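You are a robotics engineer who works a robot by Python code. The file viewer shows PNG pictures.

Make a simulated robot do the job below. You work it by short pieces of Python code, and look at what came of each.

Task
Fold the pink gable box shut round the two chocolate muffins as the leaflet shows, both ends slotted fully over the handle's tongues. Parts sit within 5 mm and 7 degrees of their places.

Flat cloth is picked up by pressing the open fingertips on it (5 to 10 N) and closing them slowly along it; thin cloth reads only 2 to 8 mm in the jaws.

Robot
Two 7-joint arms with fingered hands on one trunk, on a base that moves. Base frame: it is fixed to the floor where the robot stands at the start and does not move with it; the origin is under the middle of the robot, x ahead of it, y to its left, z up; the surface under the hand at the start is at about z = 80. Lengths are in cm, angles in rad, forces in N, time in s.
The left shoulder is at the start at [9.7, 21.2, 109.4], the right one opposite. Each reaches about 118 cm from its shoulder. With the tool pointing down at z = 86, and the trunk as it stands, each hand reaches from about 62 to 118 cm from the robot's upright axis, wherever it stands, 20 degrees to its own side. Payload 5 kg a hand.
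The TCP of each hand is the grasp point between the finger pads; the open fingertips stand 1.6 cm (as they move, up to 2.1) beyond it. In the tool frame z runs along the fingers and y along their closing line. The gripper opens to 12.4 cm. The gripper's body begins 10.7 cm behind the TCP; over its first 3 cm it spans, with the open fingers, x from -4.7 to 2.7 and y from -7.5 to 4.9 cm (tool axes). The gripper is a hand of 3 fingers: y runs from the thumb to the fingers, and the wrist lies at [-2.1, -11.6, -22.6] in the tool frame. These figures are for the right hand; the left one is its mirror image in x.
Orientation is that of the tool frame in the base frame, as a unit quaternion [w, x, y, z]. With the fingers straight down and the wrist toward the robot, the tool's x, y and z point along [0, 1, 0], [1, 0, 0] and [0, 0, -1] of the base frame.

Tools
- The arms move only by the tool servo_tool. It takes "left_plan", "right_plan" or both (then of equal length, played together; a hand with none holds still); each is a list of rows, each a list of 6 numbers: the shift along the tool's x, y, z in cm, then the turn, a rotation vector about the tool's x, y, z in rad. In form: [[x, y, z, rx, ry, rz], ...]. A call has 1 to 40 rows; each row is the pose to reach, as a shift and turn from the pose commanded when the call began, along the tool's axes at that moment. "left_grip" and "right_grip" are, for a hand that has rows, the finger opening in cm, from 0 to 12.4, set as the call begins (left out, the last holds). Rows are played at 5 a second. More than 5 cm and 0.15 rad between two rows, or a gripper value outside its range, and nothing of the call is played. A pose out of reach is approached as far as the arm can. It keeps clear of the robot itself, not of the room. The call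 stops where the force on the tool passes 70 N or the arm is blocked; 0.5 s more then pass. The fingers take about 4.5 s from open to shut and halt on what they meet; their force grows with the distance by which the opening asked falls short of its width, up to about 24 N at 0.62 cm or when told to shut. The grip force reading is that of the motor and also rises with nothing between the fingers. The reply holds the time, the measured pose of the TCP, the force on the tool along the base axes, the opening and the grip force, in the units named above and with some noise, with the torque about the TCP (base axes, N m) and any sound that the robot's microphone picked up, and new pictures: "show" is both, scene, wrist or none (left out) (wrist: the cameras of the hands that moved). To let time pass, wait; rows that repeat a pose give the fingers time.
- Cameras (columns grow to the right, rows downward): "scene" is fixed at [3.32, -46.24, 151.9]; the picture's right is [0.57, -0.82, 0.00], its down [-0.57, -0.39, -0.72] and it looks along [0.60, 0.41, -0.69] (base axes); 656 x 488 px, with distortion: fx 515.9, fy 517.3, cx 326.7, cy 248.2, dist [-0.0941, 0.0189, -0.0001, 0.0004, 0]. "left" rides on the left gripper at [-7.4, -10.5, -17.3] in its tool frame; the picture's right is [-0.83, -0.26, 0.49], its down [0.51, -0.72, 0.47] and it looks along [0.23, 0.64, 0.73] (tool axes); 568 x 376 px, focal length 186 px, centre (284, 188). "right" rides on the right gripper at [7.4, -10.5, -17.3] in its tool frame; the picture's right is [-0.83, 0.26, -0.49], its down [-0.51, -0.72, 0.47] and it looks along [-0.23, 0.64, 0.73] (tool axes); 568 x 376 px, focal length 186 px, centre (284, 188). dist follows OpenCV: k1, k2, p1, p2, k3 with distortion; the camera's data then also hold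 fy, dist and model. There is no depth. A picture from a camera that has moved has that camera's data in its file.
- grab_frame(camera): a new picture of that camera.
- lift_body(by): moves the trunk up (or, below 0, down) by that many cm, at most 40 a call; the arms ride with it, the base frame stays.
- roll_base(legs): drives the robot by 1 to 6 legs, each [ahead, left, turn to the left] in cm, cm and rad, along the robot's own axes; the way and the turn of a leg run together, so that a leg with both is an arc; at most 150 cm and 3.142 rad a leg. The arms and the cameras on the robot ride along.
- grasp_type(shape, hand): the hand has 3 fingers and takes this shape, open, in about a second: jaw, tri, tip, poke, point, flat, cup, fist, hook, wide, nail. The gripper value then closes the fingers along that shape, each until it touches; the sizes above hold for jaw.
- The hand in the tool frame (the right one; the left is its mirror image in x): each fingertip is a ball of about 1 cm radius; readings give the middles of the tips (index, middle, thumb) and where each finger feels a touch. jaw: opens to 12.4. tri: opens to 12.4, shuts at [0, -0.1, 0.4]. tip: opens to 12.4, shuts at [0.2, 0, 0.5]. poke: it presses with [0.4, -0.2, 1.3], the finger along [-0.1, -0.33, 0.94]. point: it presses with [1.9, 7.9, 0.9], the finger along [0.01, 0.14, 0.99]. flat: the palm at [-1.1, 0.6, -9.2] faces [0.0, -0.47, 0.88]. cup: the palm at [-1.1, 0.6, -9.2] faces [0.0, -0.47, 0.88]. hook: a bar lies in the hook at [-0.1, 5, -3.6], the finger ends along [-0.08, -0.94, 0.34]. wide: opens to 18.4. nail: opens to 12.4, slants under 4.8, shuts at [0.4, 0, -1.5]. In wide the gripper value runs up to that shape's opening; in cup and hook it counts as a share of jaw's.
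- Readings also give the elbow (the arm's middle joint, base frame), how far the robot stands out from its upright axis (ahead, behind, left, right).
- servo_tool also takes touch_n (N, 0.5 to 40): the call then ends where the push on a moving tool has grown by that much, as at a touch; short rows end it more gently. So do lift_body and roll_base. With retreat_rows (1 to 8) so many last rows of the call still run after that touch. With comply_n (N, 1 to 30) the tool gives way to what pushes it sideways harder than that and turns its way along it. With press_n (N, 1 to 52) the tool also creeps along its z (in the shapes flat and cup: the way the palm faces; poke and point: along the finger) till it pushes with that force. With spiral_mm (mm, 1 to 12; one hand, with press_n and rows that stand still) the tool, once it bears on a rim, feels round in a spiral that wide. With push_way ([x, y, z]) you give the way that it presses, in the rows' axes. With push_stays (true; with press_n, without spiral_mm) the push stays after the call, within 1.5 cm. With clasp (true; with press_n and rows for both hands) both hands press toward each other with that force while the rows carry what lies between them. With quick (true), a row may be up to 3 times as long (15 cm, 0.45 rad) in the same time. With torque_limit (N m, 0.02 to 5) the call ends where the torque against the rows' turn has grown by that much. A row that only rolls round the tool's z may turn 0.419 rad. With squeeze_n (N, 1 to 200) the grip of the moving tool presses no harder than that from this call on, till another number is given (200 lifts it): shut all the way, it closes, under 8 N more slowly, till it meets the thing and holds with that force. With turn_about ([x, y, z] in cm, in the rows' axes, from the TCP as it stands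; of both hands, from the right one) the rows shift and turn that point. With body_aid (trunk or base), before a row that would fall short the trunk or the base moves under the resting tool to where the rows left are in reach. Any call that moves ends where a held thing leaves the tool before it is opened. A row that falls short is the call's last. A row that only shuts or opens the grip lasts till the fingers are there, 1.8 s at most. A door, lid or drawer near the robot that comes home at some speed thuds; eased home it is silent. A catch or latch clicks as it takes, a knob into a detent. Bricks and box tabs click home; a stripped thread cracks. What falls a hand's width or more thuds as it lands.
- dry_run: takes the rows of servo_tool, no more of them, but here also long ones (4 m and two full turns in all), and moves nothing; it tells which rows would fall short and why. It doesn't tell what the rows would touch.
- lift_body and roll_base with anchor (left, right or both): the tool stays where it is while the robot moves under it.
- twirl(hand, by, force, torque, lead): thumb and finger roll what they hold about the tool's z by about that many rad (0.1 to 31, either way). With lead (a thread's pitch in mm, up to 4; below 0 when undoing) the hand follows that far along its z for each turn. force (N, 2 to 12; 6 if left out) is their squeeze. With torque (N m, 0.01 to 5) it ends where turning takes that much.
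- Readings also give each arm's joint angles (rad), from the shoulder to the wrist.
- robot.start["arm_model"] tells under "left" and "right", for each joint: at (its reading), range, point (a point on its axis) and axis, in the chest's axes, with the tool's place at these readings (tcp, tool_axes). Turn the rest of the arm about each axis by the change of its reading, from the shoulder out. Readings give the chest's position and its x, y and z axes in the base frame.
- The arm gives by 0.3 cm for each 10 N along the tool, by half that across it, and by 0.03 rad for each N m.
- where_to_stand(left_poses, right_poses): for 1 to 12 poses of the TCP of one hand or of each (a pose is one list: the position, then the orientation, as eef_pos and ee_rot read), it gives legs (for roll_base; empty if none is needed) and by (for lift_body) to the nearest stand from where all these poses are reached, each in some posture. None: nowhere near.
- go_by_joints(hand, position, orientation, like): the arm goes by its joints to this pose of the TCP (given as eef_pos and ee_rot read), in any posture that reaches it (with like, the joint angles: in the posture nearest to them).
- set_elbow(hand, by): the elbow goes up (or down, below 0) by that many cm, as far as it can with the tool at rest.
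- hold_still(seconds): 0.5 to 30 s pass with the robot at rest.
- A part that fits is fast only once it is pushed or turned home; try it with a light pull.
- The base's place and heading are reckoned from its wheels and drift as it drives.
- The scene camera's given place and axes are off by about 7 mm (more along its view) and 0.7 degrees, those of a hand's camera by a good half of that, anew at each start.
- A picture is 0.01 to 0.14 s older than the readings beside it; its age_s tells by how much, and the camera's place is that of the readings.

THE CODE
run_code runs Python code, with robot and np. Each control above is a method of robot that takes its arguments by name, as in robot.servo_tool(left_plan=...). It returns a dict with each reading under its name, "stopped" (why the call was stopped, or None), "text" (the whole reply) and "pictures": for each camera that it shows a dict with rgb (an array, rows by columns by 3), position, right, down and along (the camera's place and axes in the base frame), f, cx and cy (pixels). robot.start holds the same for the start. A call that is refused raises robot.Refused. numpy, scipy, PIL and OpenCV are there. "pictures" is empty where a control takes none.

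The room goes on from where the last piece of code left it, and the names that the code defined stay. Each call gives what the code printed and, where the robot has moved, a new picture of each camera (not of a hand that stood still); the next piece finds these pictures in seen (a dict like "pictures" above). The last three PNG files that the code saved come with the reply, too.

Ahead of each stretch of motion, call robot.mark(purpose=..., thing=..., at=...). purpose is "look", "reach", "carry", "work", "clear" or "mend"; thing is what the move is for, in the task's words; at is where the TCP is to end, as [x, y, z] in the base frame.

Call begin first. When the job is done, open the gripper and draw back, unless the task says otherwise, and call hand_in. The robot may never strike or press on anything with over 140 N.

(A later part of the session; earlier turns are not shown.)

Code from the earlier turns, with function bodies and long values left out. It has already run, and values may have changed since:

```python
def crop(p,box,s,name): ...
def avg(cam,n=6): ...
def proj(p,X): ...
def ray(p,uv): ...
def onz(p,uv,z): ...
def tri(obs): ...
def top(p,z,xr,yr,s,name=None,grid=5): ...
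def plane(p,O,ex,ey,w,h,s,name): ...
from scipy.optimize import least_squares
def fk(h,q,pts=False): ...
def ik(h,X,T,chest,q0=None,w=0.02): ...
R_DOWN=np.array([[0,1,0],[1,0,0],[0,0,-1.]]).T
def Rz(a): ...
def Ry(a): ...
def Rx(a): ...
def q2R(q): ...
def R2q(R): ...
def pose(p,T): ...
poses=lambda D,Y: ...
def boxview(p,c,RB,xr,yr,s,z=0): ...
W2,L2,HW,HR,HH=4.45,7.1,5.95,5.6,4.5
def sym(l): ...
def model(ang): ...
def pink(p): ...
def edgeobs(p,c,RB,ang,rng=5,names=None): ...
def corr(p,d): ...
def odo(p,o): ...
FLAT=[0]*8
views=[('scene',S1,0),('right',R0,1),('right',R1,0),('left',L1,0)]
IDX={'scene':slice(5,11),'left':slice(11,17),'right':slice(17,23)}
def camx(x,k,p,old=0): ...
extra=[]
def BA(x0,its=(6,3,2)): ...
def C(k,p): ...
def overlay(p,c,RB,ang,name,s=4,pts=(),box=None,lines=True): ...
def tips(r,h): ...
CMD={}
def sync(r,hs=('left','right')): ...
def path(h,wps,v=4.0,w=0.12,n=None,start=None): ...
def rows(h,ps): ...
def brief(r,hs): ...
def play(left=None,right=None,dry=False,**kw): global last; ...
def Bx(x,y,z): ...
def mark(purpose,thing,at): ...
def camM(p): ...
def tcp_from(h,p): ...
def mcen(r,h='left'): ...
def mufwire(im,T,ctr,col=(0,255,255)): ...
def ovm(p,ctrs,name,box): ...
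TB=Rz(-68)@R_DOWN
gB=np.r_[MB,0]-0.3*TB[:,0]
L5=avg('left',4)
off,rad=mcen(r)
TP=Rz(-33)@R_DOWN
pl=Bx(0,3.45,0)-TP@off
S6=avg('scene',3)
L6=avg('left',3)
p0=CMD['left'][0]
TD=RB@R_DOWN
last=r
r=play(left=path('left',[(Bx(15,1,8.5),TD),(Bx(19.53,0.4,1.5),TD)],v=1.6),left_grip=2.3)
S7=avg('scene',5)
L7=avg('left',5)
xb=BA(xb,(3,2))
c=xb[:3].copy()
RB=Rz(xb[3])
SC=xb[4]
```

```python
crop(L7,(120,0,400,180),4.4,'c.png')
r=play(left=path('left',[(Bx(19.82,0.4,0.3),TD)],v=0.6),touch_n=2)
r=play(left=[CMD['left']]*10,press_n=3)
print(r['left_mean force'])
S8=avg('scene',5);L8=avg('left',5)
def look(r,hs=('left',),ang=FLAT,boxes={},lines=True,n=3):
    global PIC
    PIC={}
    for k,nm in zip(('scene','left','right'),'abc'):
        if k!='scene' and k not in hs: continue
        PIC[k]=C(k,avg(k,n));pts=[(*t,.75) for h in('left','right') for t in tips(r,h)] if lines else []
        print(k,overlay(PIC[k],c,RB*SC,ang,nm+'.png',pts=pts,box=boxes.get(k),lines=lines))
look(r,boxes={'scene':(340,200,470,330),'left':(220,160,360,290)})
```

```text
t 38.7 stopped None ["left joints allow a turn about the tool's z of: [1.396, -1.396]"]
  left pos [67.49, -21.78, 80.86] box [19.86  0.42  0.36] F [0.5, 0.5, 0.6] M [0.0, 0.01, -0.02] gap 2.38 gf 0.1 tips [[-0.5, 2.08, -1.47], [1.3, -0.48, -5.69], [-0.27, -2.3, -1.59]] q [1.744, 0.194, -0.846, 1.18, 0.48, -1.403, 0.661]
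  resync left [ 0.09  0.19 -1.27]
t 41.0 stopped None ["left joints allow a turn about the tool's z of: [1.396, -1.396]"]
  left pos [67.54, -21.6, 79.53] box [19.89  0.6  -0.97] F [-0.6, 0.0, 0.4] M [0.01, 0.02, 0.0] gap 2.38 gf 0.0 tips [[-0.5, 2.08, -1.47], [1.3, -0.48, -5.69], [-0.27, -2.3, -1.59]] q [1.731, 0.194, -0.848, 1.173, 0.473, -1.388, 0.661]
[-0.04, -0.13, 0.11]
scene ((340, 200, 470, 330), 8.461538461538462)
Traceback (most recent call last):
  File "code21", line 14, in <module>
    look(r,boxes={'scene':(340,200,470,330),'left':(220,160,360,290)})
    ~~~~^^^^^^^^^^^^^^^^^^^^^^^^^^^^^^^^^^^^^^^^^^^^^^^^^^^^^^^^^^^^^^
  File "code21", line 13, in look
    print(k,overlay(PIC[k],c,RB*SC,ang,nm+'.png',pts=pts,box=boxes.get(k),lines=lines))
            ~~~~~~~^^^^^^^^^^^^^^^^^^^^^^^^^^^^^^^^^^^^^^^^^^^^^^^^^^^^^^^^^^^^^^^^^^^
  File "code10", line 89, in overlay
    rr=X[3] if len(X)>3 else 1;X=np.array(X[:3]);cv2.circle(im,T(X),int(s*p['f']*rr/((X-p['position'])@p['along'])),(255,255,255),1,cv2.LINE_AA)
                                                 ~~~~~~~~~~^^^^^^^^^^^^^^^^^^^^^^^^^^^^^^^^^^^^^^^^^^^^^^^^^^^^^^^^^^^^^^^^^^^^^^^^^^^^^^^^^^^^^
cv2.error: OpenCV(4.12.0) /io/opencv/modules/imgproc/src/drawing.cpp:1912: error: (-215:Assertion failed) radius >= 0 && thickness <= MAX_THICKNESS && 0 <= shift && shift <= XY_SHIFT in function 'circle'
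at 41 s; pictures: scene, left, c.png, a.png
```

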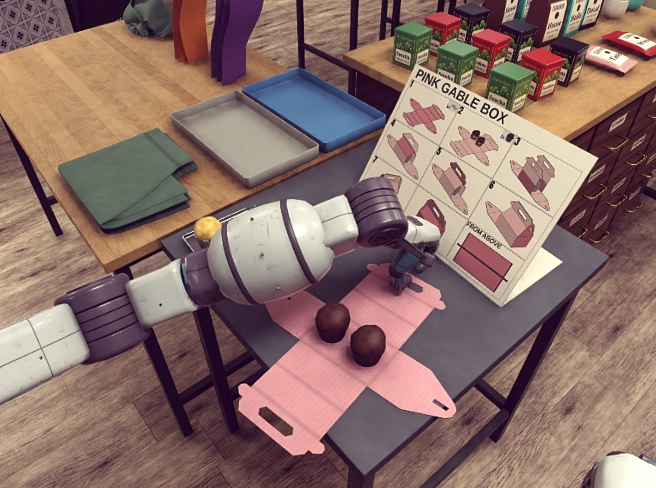

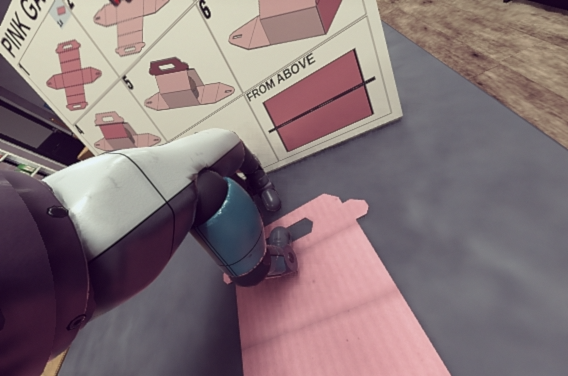

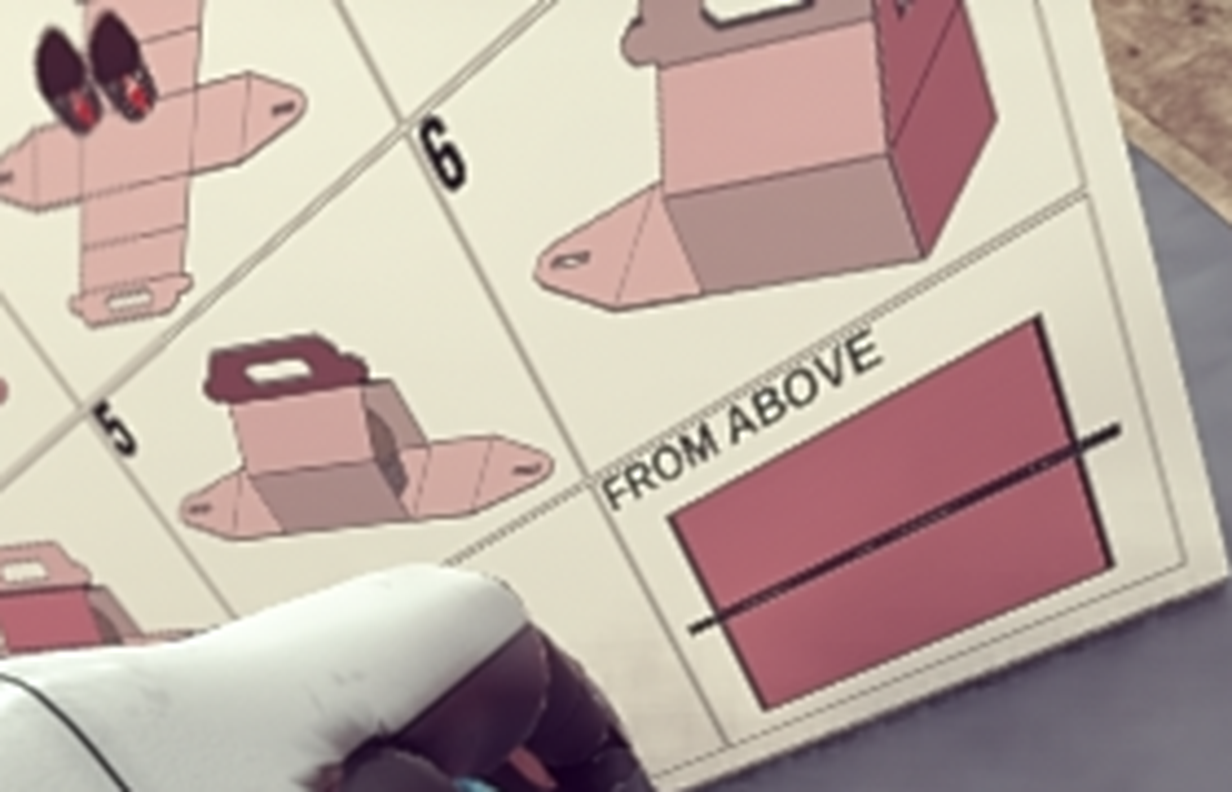

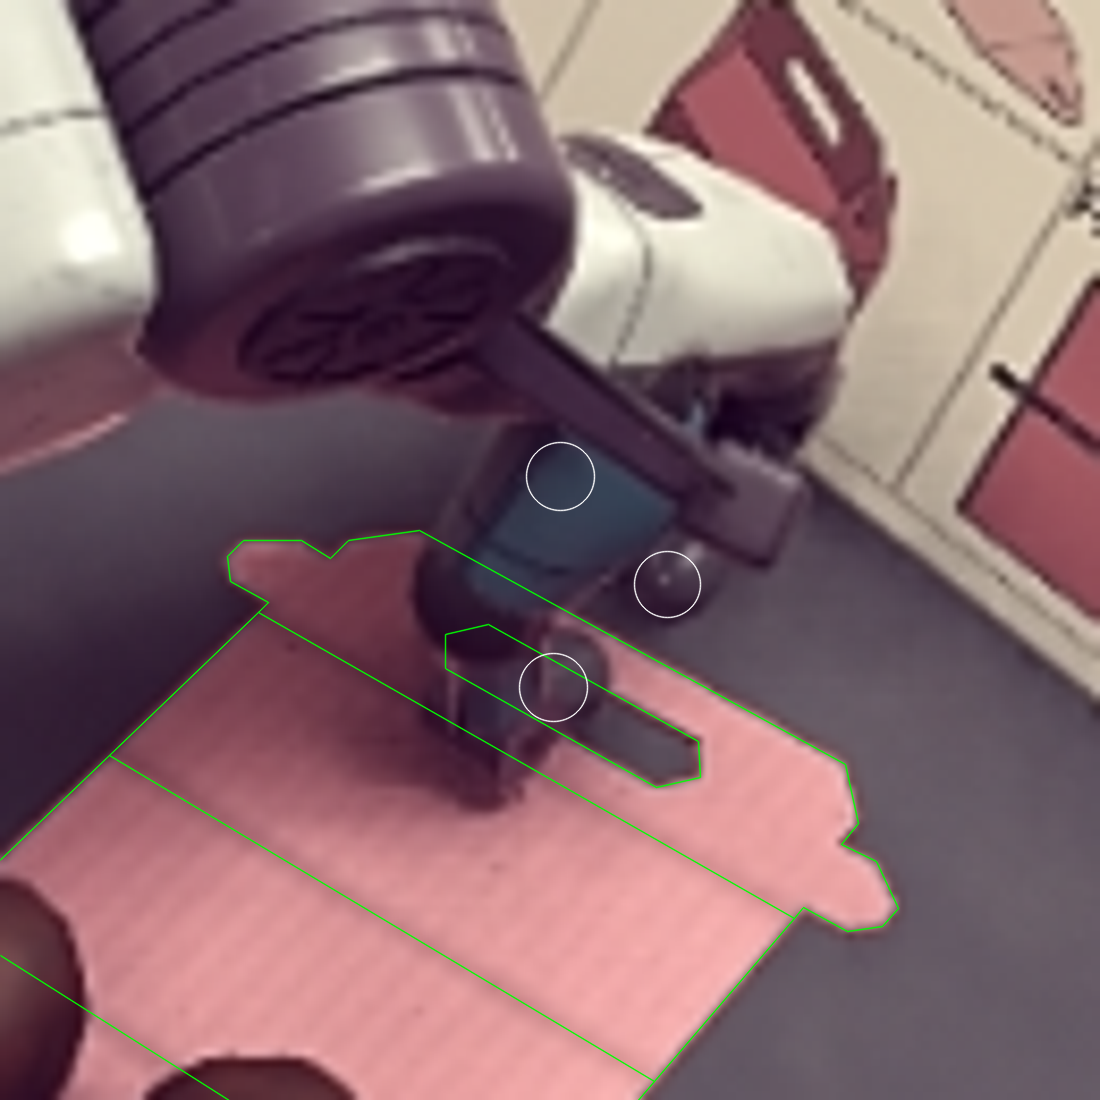

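```python
def look(r,hs=('left',),ang=FLAT,boxes={},lines=True,n=3,grab=True):
    global PIC
    if grab: PIC={};RAW.clear()
    for k,nm in zip(('scene','left','right'),'abc'):
        if k!='scene' and k not in hs: continue
        if grab: RAW[k]=avg(k,n)
        p=PIC[k]=C(k,RAW[k]);pts=[(*t,rr) for h in('left','right') for t,rr in zip(tips(r,h),(.8,.8,1)) if (t-p['position'])@p['along']>3] if lines else []
        VIEW[k]=overlay(p,c,RB*SC,ang,nm+'.png',pts=pts,box=boxes.get(k),lines=lines);print(k,VIEW[k])
RAW={};VIEW={}
r=play(left=[CMD['left']]*7,press_n=3)
print(r['left_mean force'])
look(r,boxes={'scene':(340,200,470,330),'left':(220,160,360,290)})
```

```text
resync left [-0.13 -0.17 -0.01]
t 42.6 stopped None ['left_touch: [[-0.92, 1.66, -0.5], -, -]', "left joints allow a turn about the tool's z of: [1.396, -1.396]"]
  left pos [67.41, -21.77, 79.52] box [19.78  0.42 -0.98] F [-0.1, -0.4, 4.0] M [-0.04, -0.03, 0.0] gap 2.39 gf 0.1 tips [[-0.5, 2.08, -1.47], [1.3, -0.48, -5.69], [-0.31, -2.32, -1.63]] q [1.728, 0.194, -0.848, 1.178, 0.469, -1.384, 0.665]
[0.07, 0.14, 3.11]
scene ((340, 200, 470, 330), 8.461538461538462)
left ((220, 160, 360, 290), 8.461538461538462)
at 43 s; pictures: scene, a.png, b.png
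```

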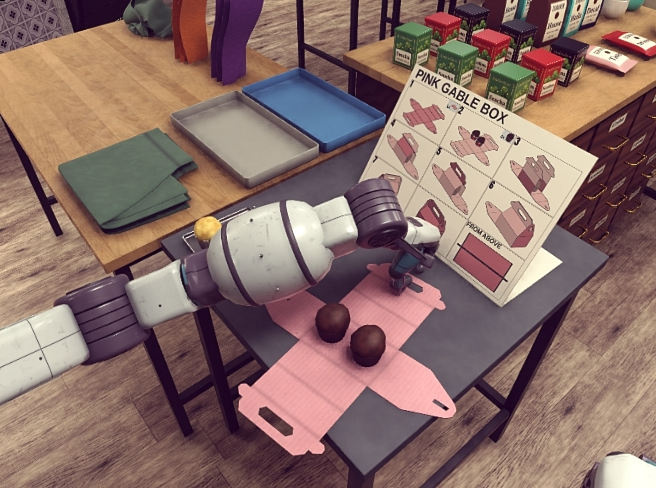

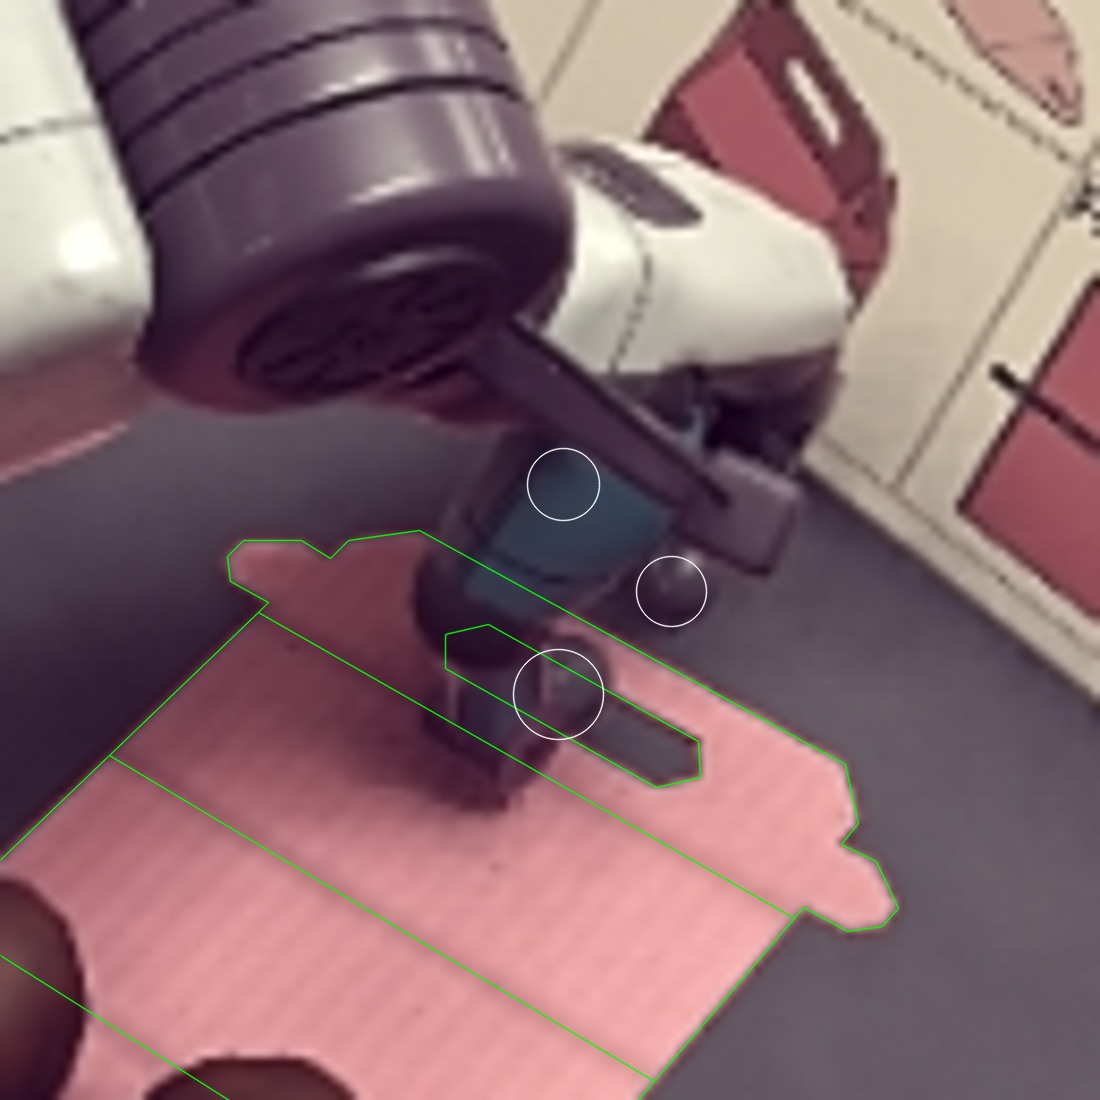

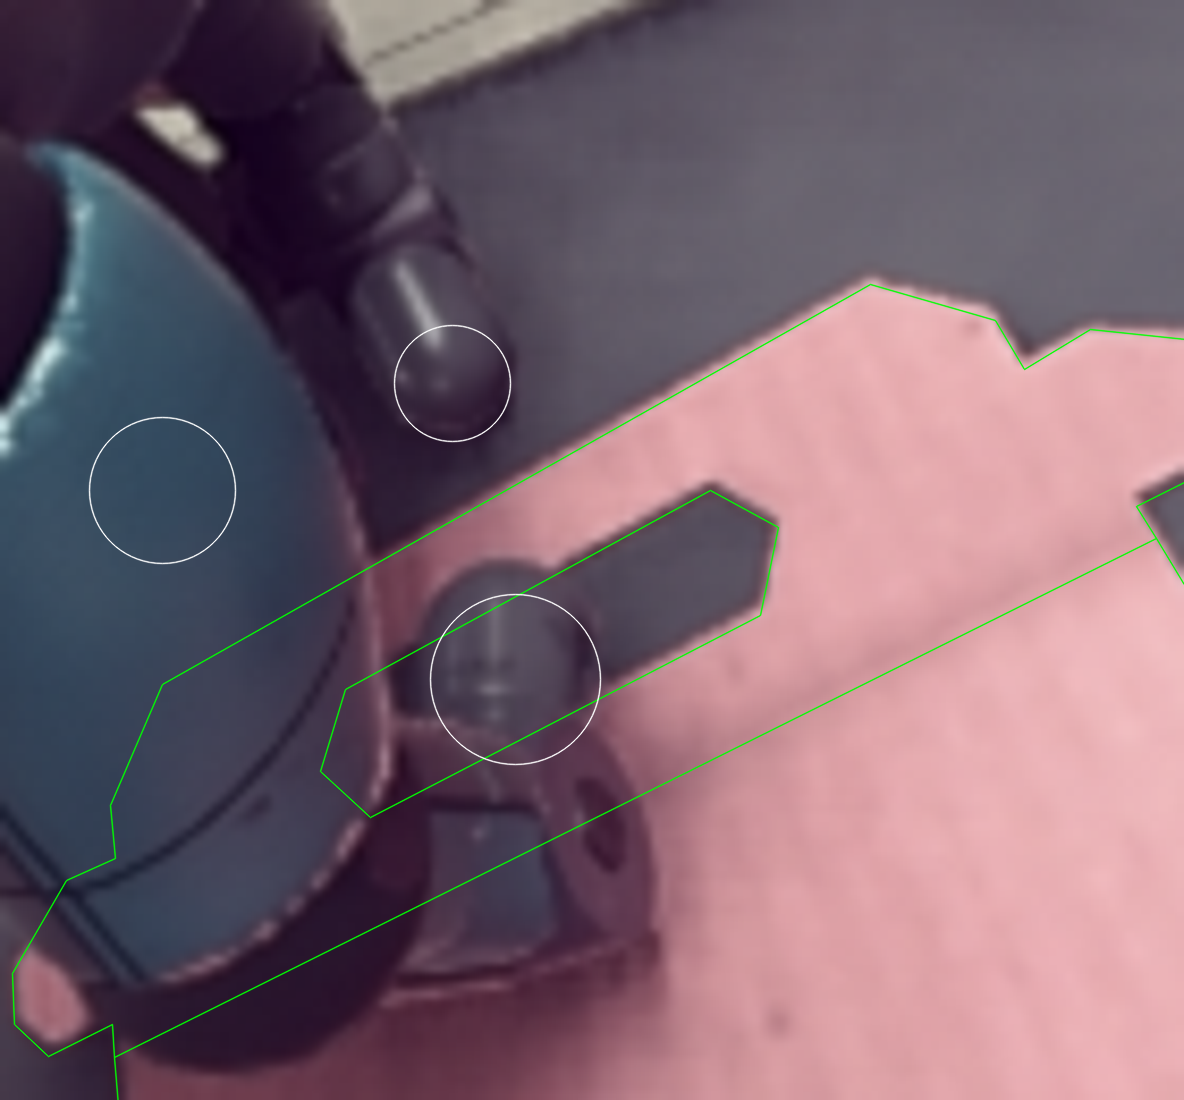

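```python
extra.append(lambda x:(x[2]-80.1)/0.03)
views.append(('left',RAW['left'],0))
xb=BA(xb,(3,2));print(xb[:5],xb[4]);c=xb[:3].copy();RB=Rz(xb[3]);SC=xb[4]
print({k:(xb[i][:3],np.degrees(xb[i][3:])) for k,i in IDX.items()},xb[23:])
r=play(left=[CMD['left']]*4,press_n=4,left_grip=0,squeeze_n=5)
print(r['left_mean force'])
look(r,boxes={'scene':(340,200,470,330),'left':(220,160,360,290)})
```

```text
[186, 116, 175, 180, 147, 111, 178, 31, 98, 27] 43.745423951984556 sd [0.02 0.02 0.03 0.04 0.  ]
[ 47.69 -20.56  80.11  -4.71   0.99] 0.9890211852408519
{'scene': (array([0.2 , 0.05, 0.39]), array([-0.31,  0.03, -0.14])), 'left': (array([0.08, 0.13, 0.15]), array([-0.05,  0.15, -0.21])), 'right': (array([-0.31,  0.26,  0.33]), array([-0.04, -0.05, -0.22]))} [-0.06 -0.34  0.02]
  resync left [ 0.    0.02 -0.01]
t 45.0 stopped None ['left_touch: [[-0.41, 0.41, -0.55], -, [0.29, -1.09, -0.49]]', "left joints allow a turn about the tool's z of: [1.396, -1.396]"]
  left pos [67.41, -21.75, 79.51] box [19.75  0.43 -0.6 ] F [0.5, 1.3, 3.4] M [-0.01, 0.04, -0.01] gap 0.57 gf 5.1 tips [[-0.53, 1.0, -1.44], [1.28, -0.44, -6.81], [-0.3, -1.92, -1.68]] q [1.728, 0.192, -0.846, 1.176, 0.471, -1.386, 0.663]
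[-0.59, -0.11, 3.75]
scene ((340, 200, 470, 330), 8.461538461538462)
left ((220, 160, 360, 290), 8.461538461538462)
at 45 s; pictures: scene, left, a.png, b.png
```

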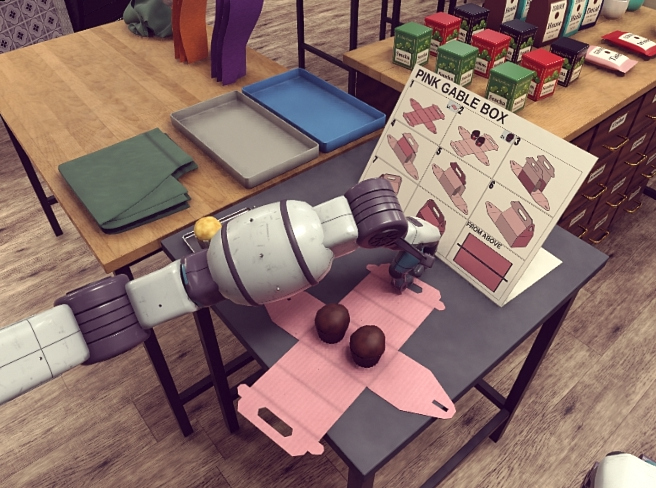

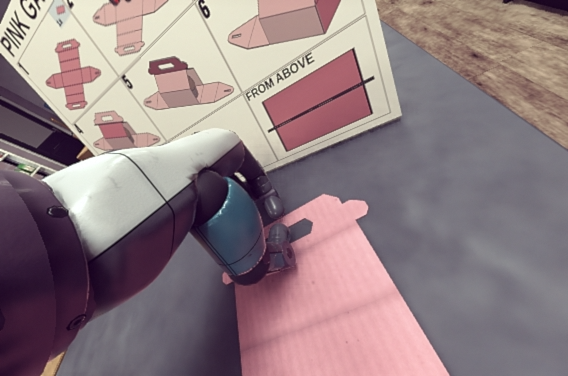

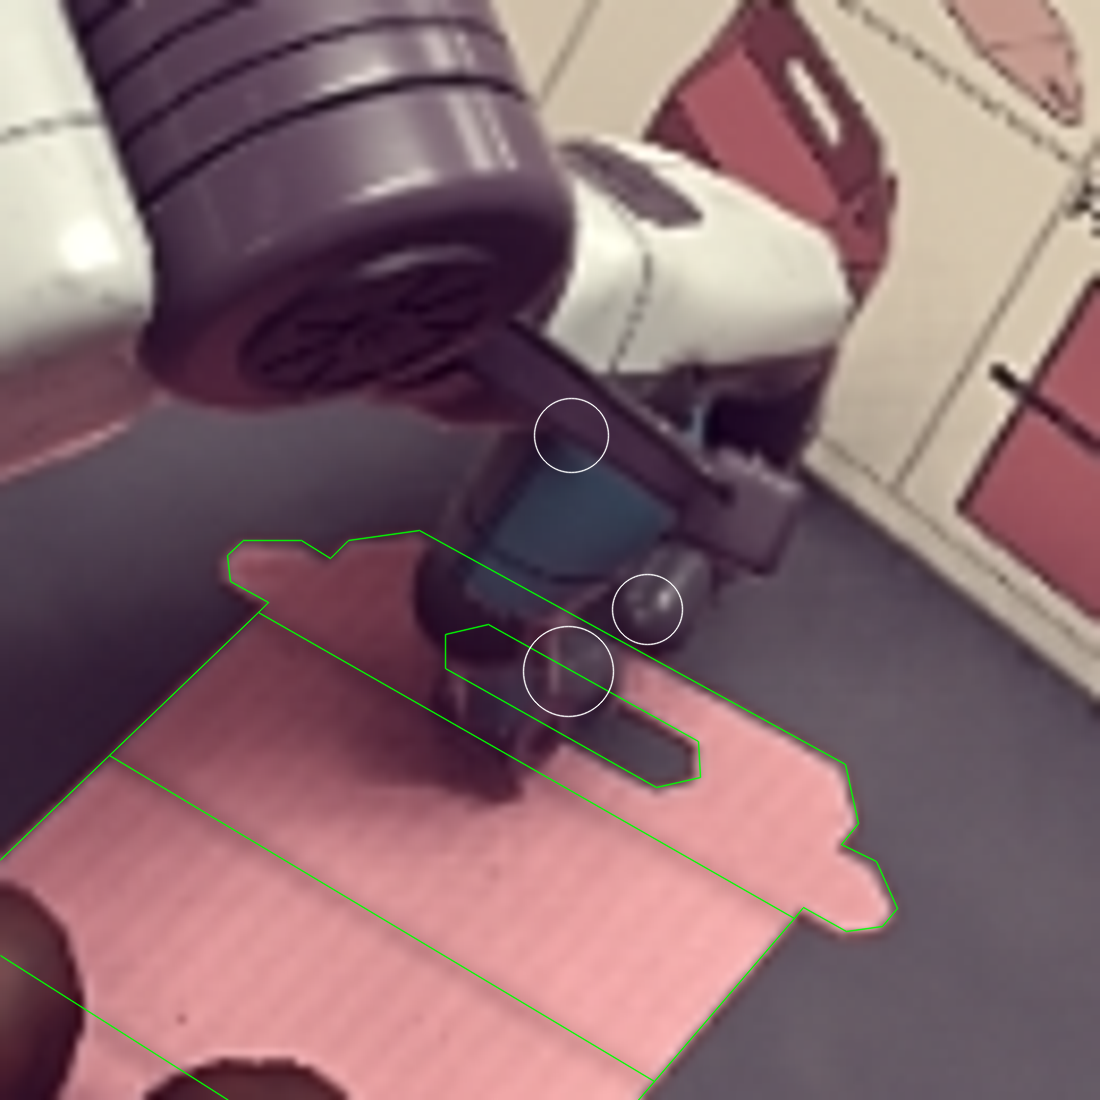

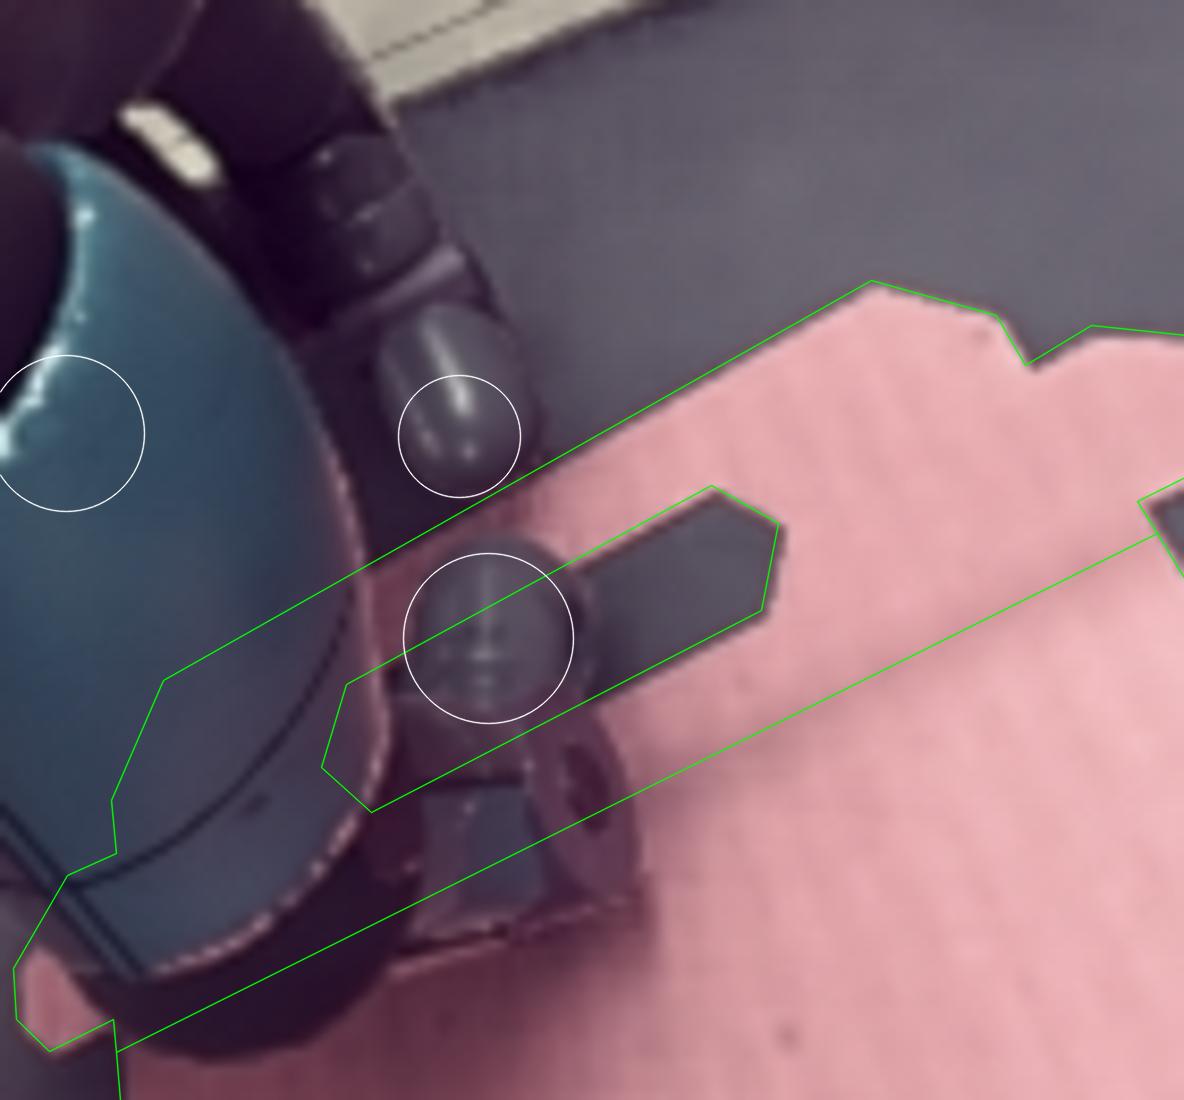

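```python
def fitbox(pics,ang,free=(),names=None,rngs=(4,2),pose=True,verbose=True):
    # fit x,y,yaw and the free angles to edges
    a=np.array(ang,float);x=np.r_[c[0],c[1],np.degrees(np.arctan2(RB[1,0],RB[0,0])),a[list(free)]];xi=x.copy()
    def un(x):
        b=a.copy();b[list(free)]=x[3:];return np.array([x[0],x[1],c[2]]),Rz(x[2])*SC,b
    for rng in rngs:
        cc,RR,b=un(x);E=model(b);O=[]
        for p in pics:
            o=edgeobs(p,cc,RR,b,rng,names)
            if len(o)==0:continue
            A_=np.array([e[1] for e in E]);B_=np.array([e[2] for e in E]);D=B_-A_
            t=np.clip(((o[:,None,:3]-A_)*D).sum(2)/(D*D).sum(1),0,1);d=np.linalg.norm(A_+t[...,None]*D-o[:,None,:3],axis=2);i=d.argmin(1)
            O.append((p,o,i,t[np.arange(len(o)),i]))
        def f(x):
            cc,RR,b=un(x);E=model(b);A_=np.array([e[1] for e in E]);B_=np.array([e[2] for e in E]);r=[]
            for p,o,i,t in O:
                u=proj(p,cc+(A_[i]+t[:,None]*(B_[i]-A_[i]))@RR.T);e=((u-o[:,3:5])*o[:,5:7]).sum(1);r.append(np.sign(e)*np.sqrt(np.log1p((e/.5)**2)))
            r.append((x-xi)*np.r_[[.3,.3,.1] if pose else [300]*3,[.02]*len(free)]);return np.concatenate(r)
        s=least_squares(f,x);x=s.x
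    cc,RR,b=un(x)
    if verbose:print('fit',cc,round(x[2],2),b,'n',[len(o[1]) for o in O],'inl',int((np.abs(s.fun)<1).sum()))
    return cc,RR/SC,b
c,RB,ang=fitbox([PIC['scene'],PIC['left']],FLAT)
sync(last,['left']);G0=CMD['left']
hinge=Bx(W2*SC,0,0)
def swing(th):
    R=RB@Ry(-th)@RB.T;return hinge+R@(G0[0]-hinge),R@G0[1]
mark('work','far wall of the pink gable box',swing(25)[0])
r=play(left=[swing(t) for t in (1.5,4,7,10,13,16,19,22,25)])
ang=[25,25,25,0,0,0,0,0]
look(r,hs=('left','right'),ang=ang,boxes={'left':(200,130,450,376)})
```

```text
fit [ 47.55 -20.57  80.11] -4.81 [0. 0. 0. 0. 0. 0. 0. 0.] n [131, 24] inl 158
t 47.2 stopped None ['left_touch: [[0.01, 0.34, -0.58], -, [0.28, -1.09, -0.49]]', "left joints allow a turn about the tool's z of: [3.491, -2.793]"]
  left pos [66.19, -21.63, 85.99] box [18.66  0.5   5.88] F [1.5, -0.1, -0.6] M [0.0, 0.05, 0.01] gap 0.53 gf 4.8 tips [[-0.53, 1.0, -1.44], [1.28, -0.44, -6.81], [-0.3, -1.92, -1.68]] q [1.628, 0.314, -0.888, 1.532, 0.138, -1.248, 0.874]
scene ((212, 216, 481, 481), 4.150943396226415)
left ((200, 130, 450, 376), 4.471544715447155)
right ((0, 28, 230, 212), 5.217391304347826)
at 47 s; pictures: scene, left, a.png, b.png, c.png
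```

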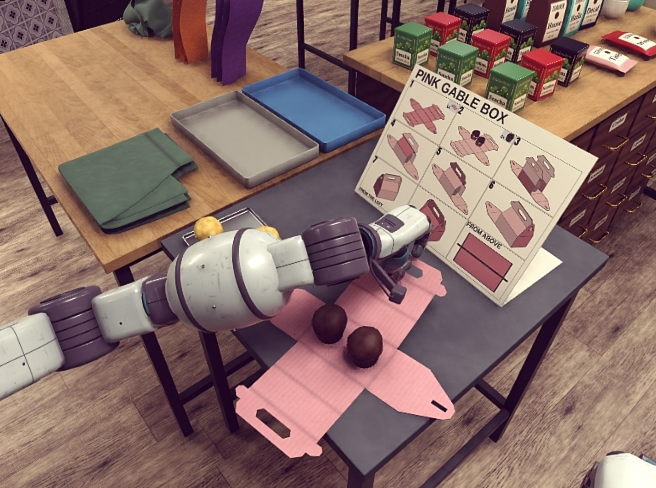

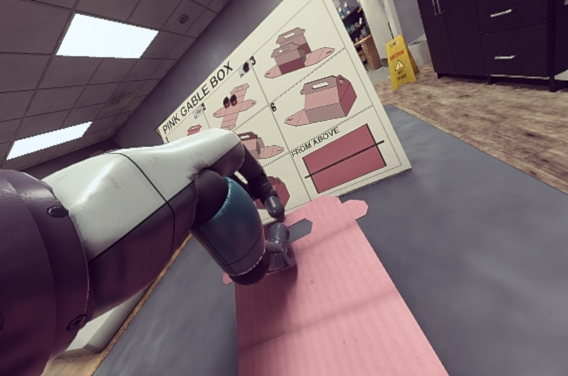

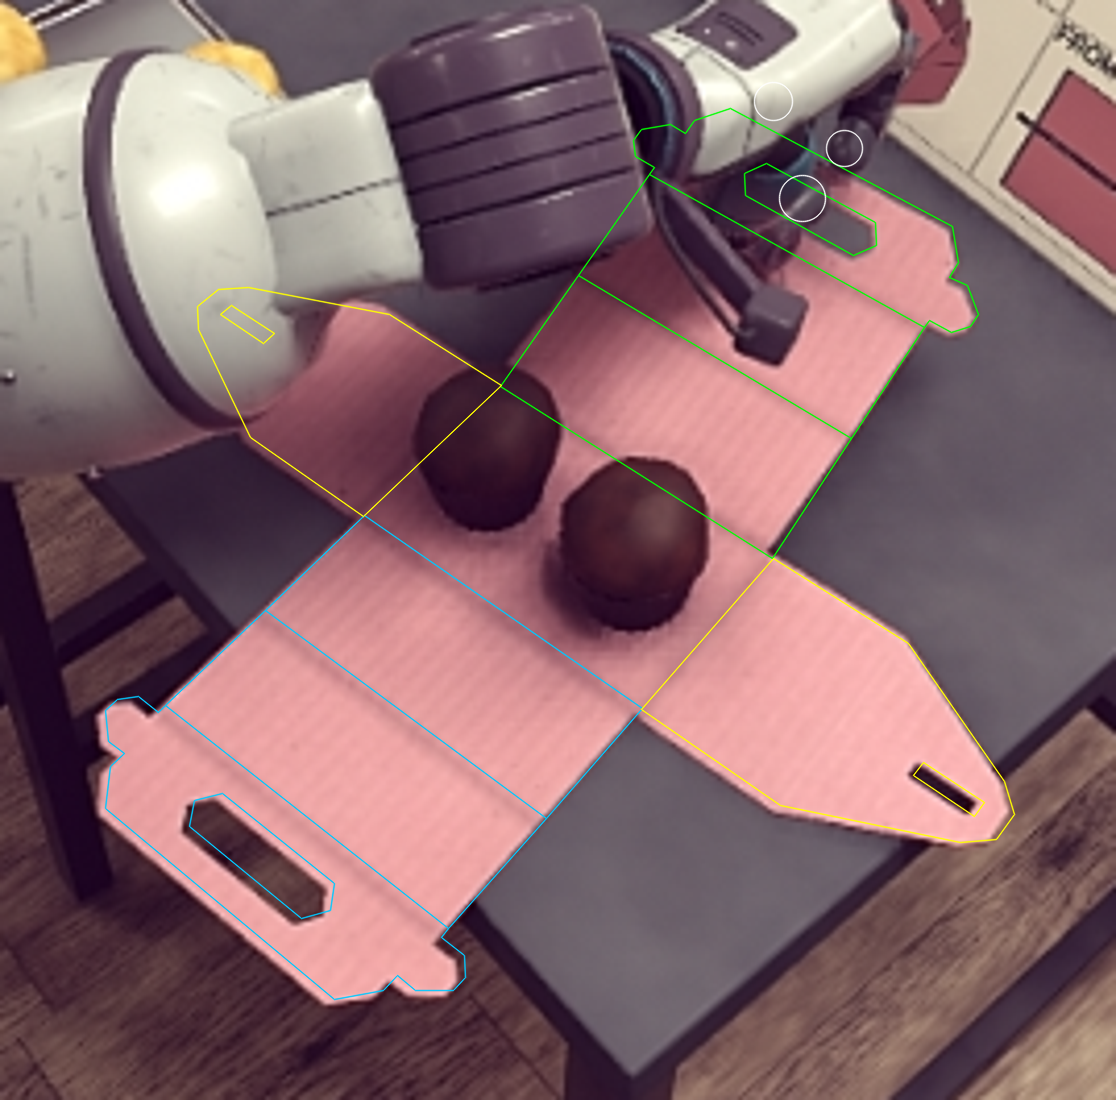

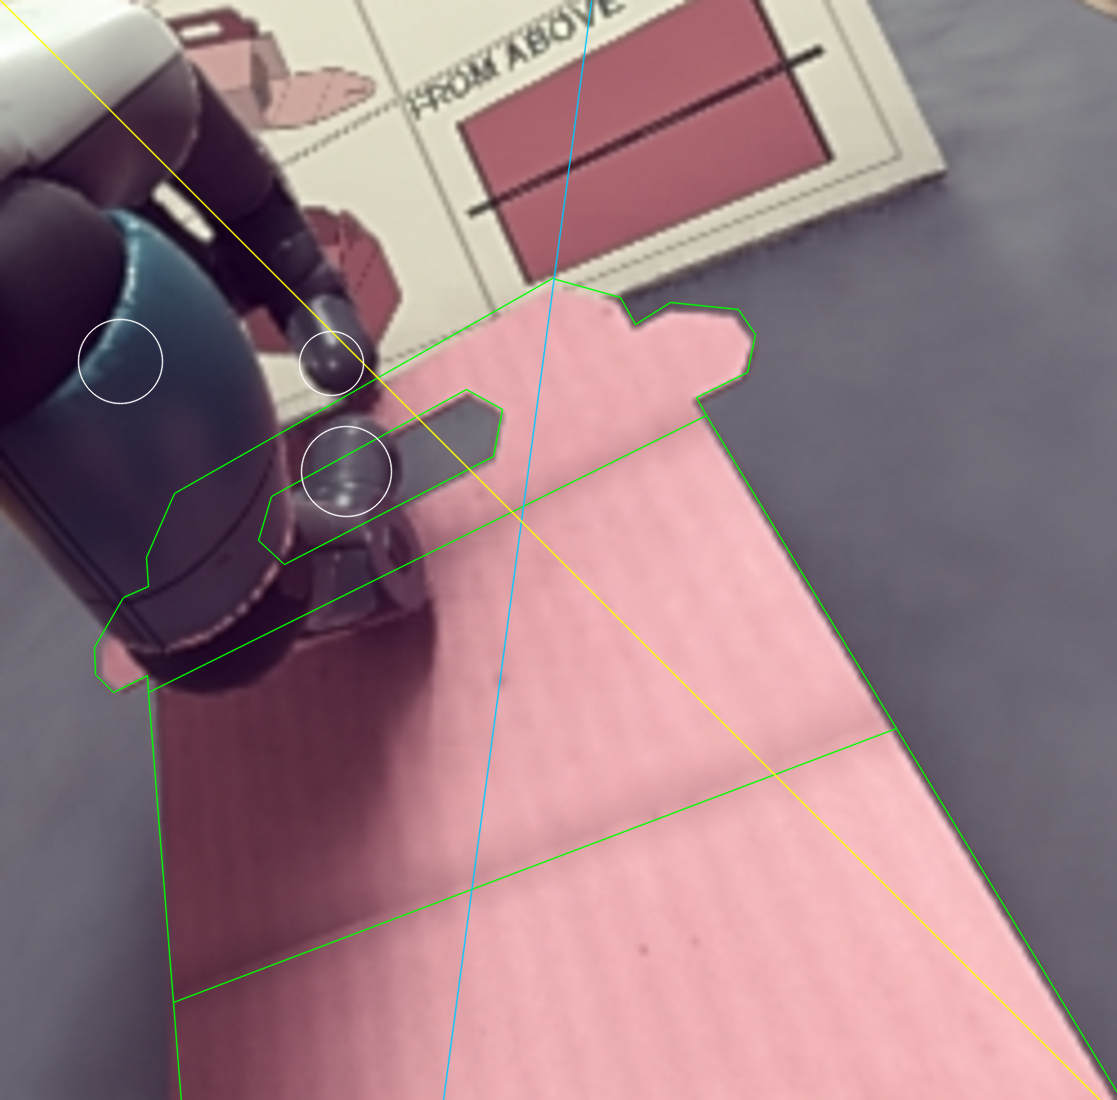

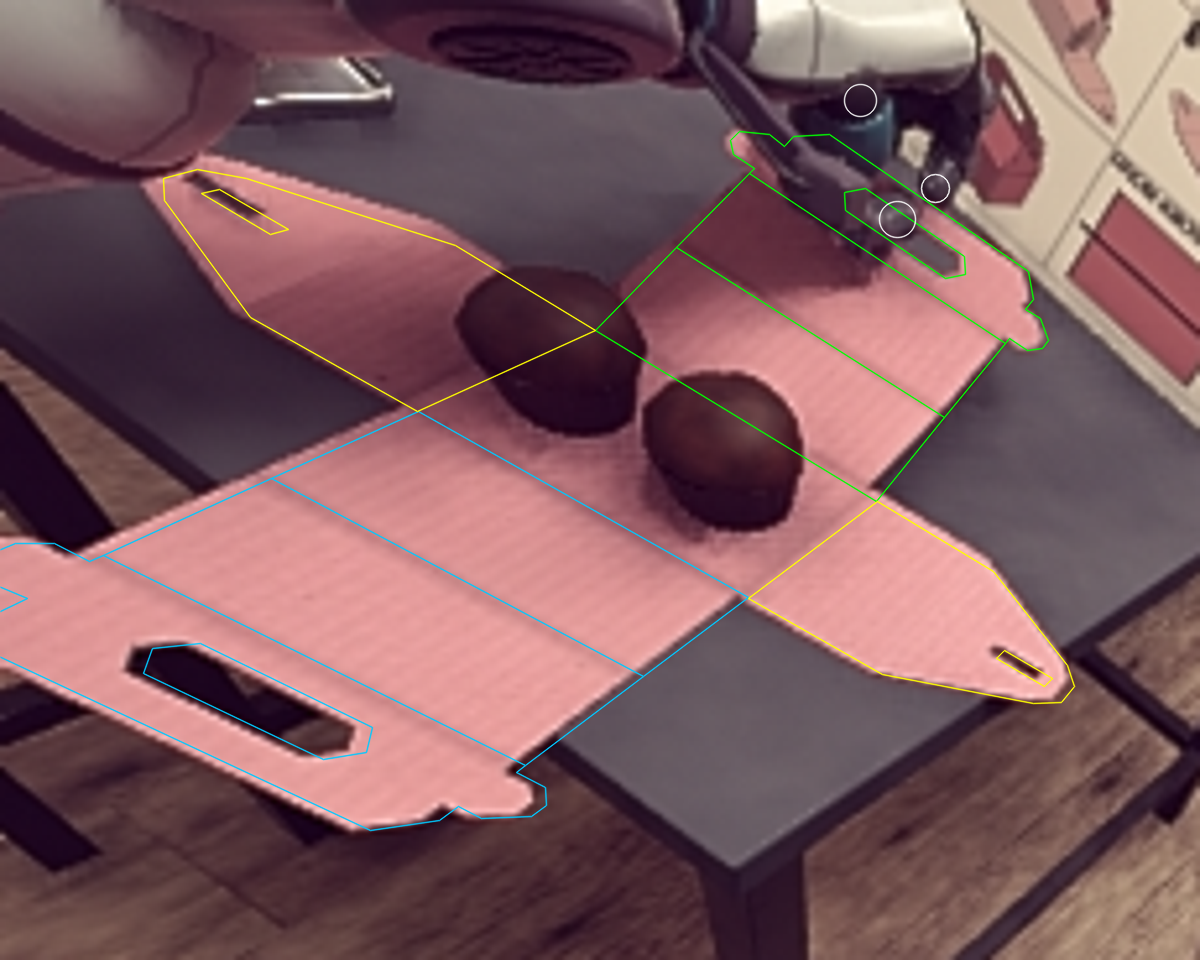

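```python
def chest(r):return (np.array(r['chest position']),np.array(r['chest axes']).T)
def armpts(h,q,ch):
    return fk(h,q,True)[2]@ch[1].T+ch[0]
def spheres(h,q,ch):
    P=armpts(h,q,ch);X,T=fk(h,q);X=ch[0]+ch[1]@X;T=ch[1]@T;s=1 if h=='right' else -1
    d=(P[4]-P[5]);d/=np.linalg.norm(d)
    S=[(P[5],5.5),(P[5]+d*7,4.5),(P[5]+d*15,6.8),(P[5]+d*21,7),(P[5]+d*30,4.5),(P[5]+d*37,4.5),(P[3],6)]
    S+=[(X+T@np.array([s*a,b,cc]),rr) for a,b,cc,rr in[(7.6,-11.3,-18.3,2.3),(-1.5,-5,-15,3.2),(-1,-1,-12,3.3),(-.5,2.5,-9,3),(0,-5,-7,2.2),(0,-4,-3,1.6),(0,4,-3.5,2)]]
    return S
ch=chest(last);q=np.array(last['left_joint angles'])
for p,rr in spheres('left',q,ch)[:8]:print(p,'box',RB.T@(p-c),rr)
print(last['left_elbow'])
for k,nm in(('scene','a'),('right','b')):overlay(PIC[k],c,RB*SC,ang,nm+'.png',pts=[(*p,rr) for p,rr in spheres('left',q,ch) if (p-PIC[k]['position'])@PIC[k]['along']>3],box=(0,0,560,370))
def tabledist(p):
    k=np.array([30.4,-34.4]);u=np.array([.966,-.259]);v=np.array([.259,.966]);a=(p[:2]-k)@u;b=(p[:2]-k)@v
    return np.linalg.norm([min(a,0),min(b,0),max(p[2]-80,0)])
def clr(h,q,ch):
    S=spheres(h,q,ch)[:8]
    return round(min(tabledist(p)-rr for p,rr in S),1),round(min(np.linalg.norm(p-np.array(m))-rr-3.2 for p,rr in S for m in[(56.4,4.5,83.5),(52.5,15.5,83.5)]),1)
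print(clr('left',q,ch))
```

```text
[ 46.57 -18.07 101.42] box [-1.19  2.41 21.32] 5.5
[ 43.   -12.67  98.74] box [-5.19  7.49 18.63] 4.5
[38.94 -6.5  95.67] box [-9.76 13.29 15.56] 6.8
[35.88 -1.88 93.37] box [-13.19  17.64  13.26] 7
[31.3   5.06 89.91] box [-18.34  24.17   9.81] 4.5
[27.74 10.45 87.23] box [-22.34  29.25   7.12] 4.5
[21.2  15.   86.38] box [-29.24  33.23   6.27] 6
[ 47.85 -27.91  97.63] box [ 0.91 -7.29 17.53] 2.3
[21.12, 15.07, 86.35]
(np.float64(6.7), np.float64(13.4))
at 47 s; pictures: a.png, b.png
```

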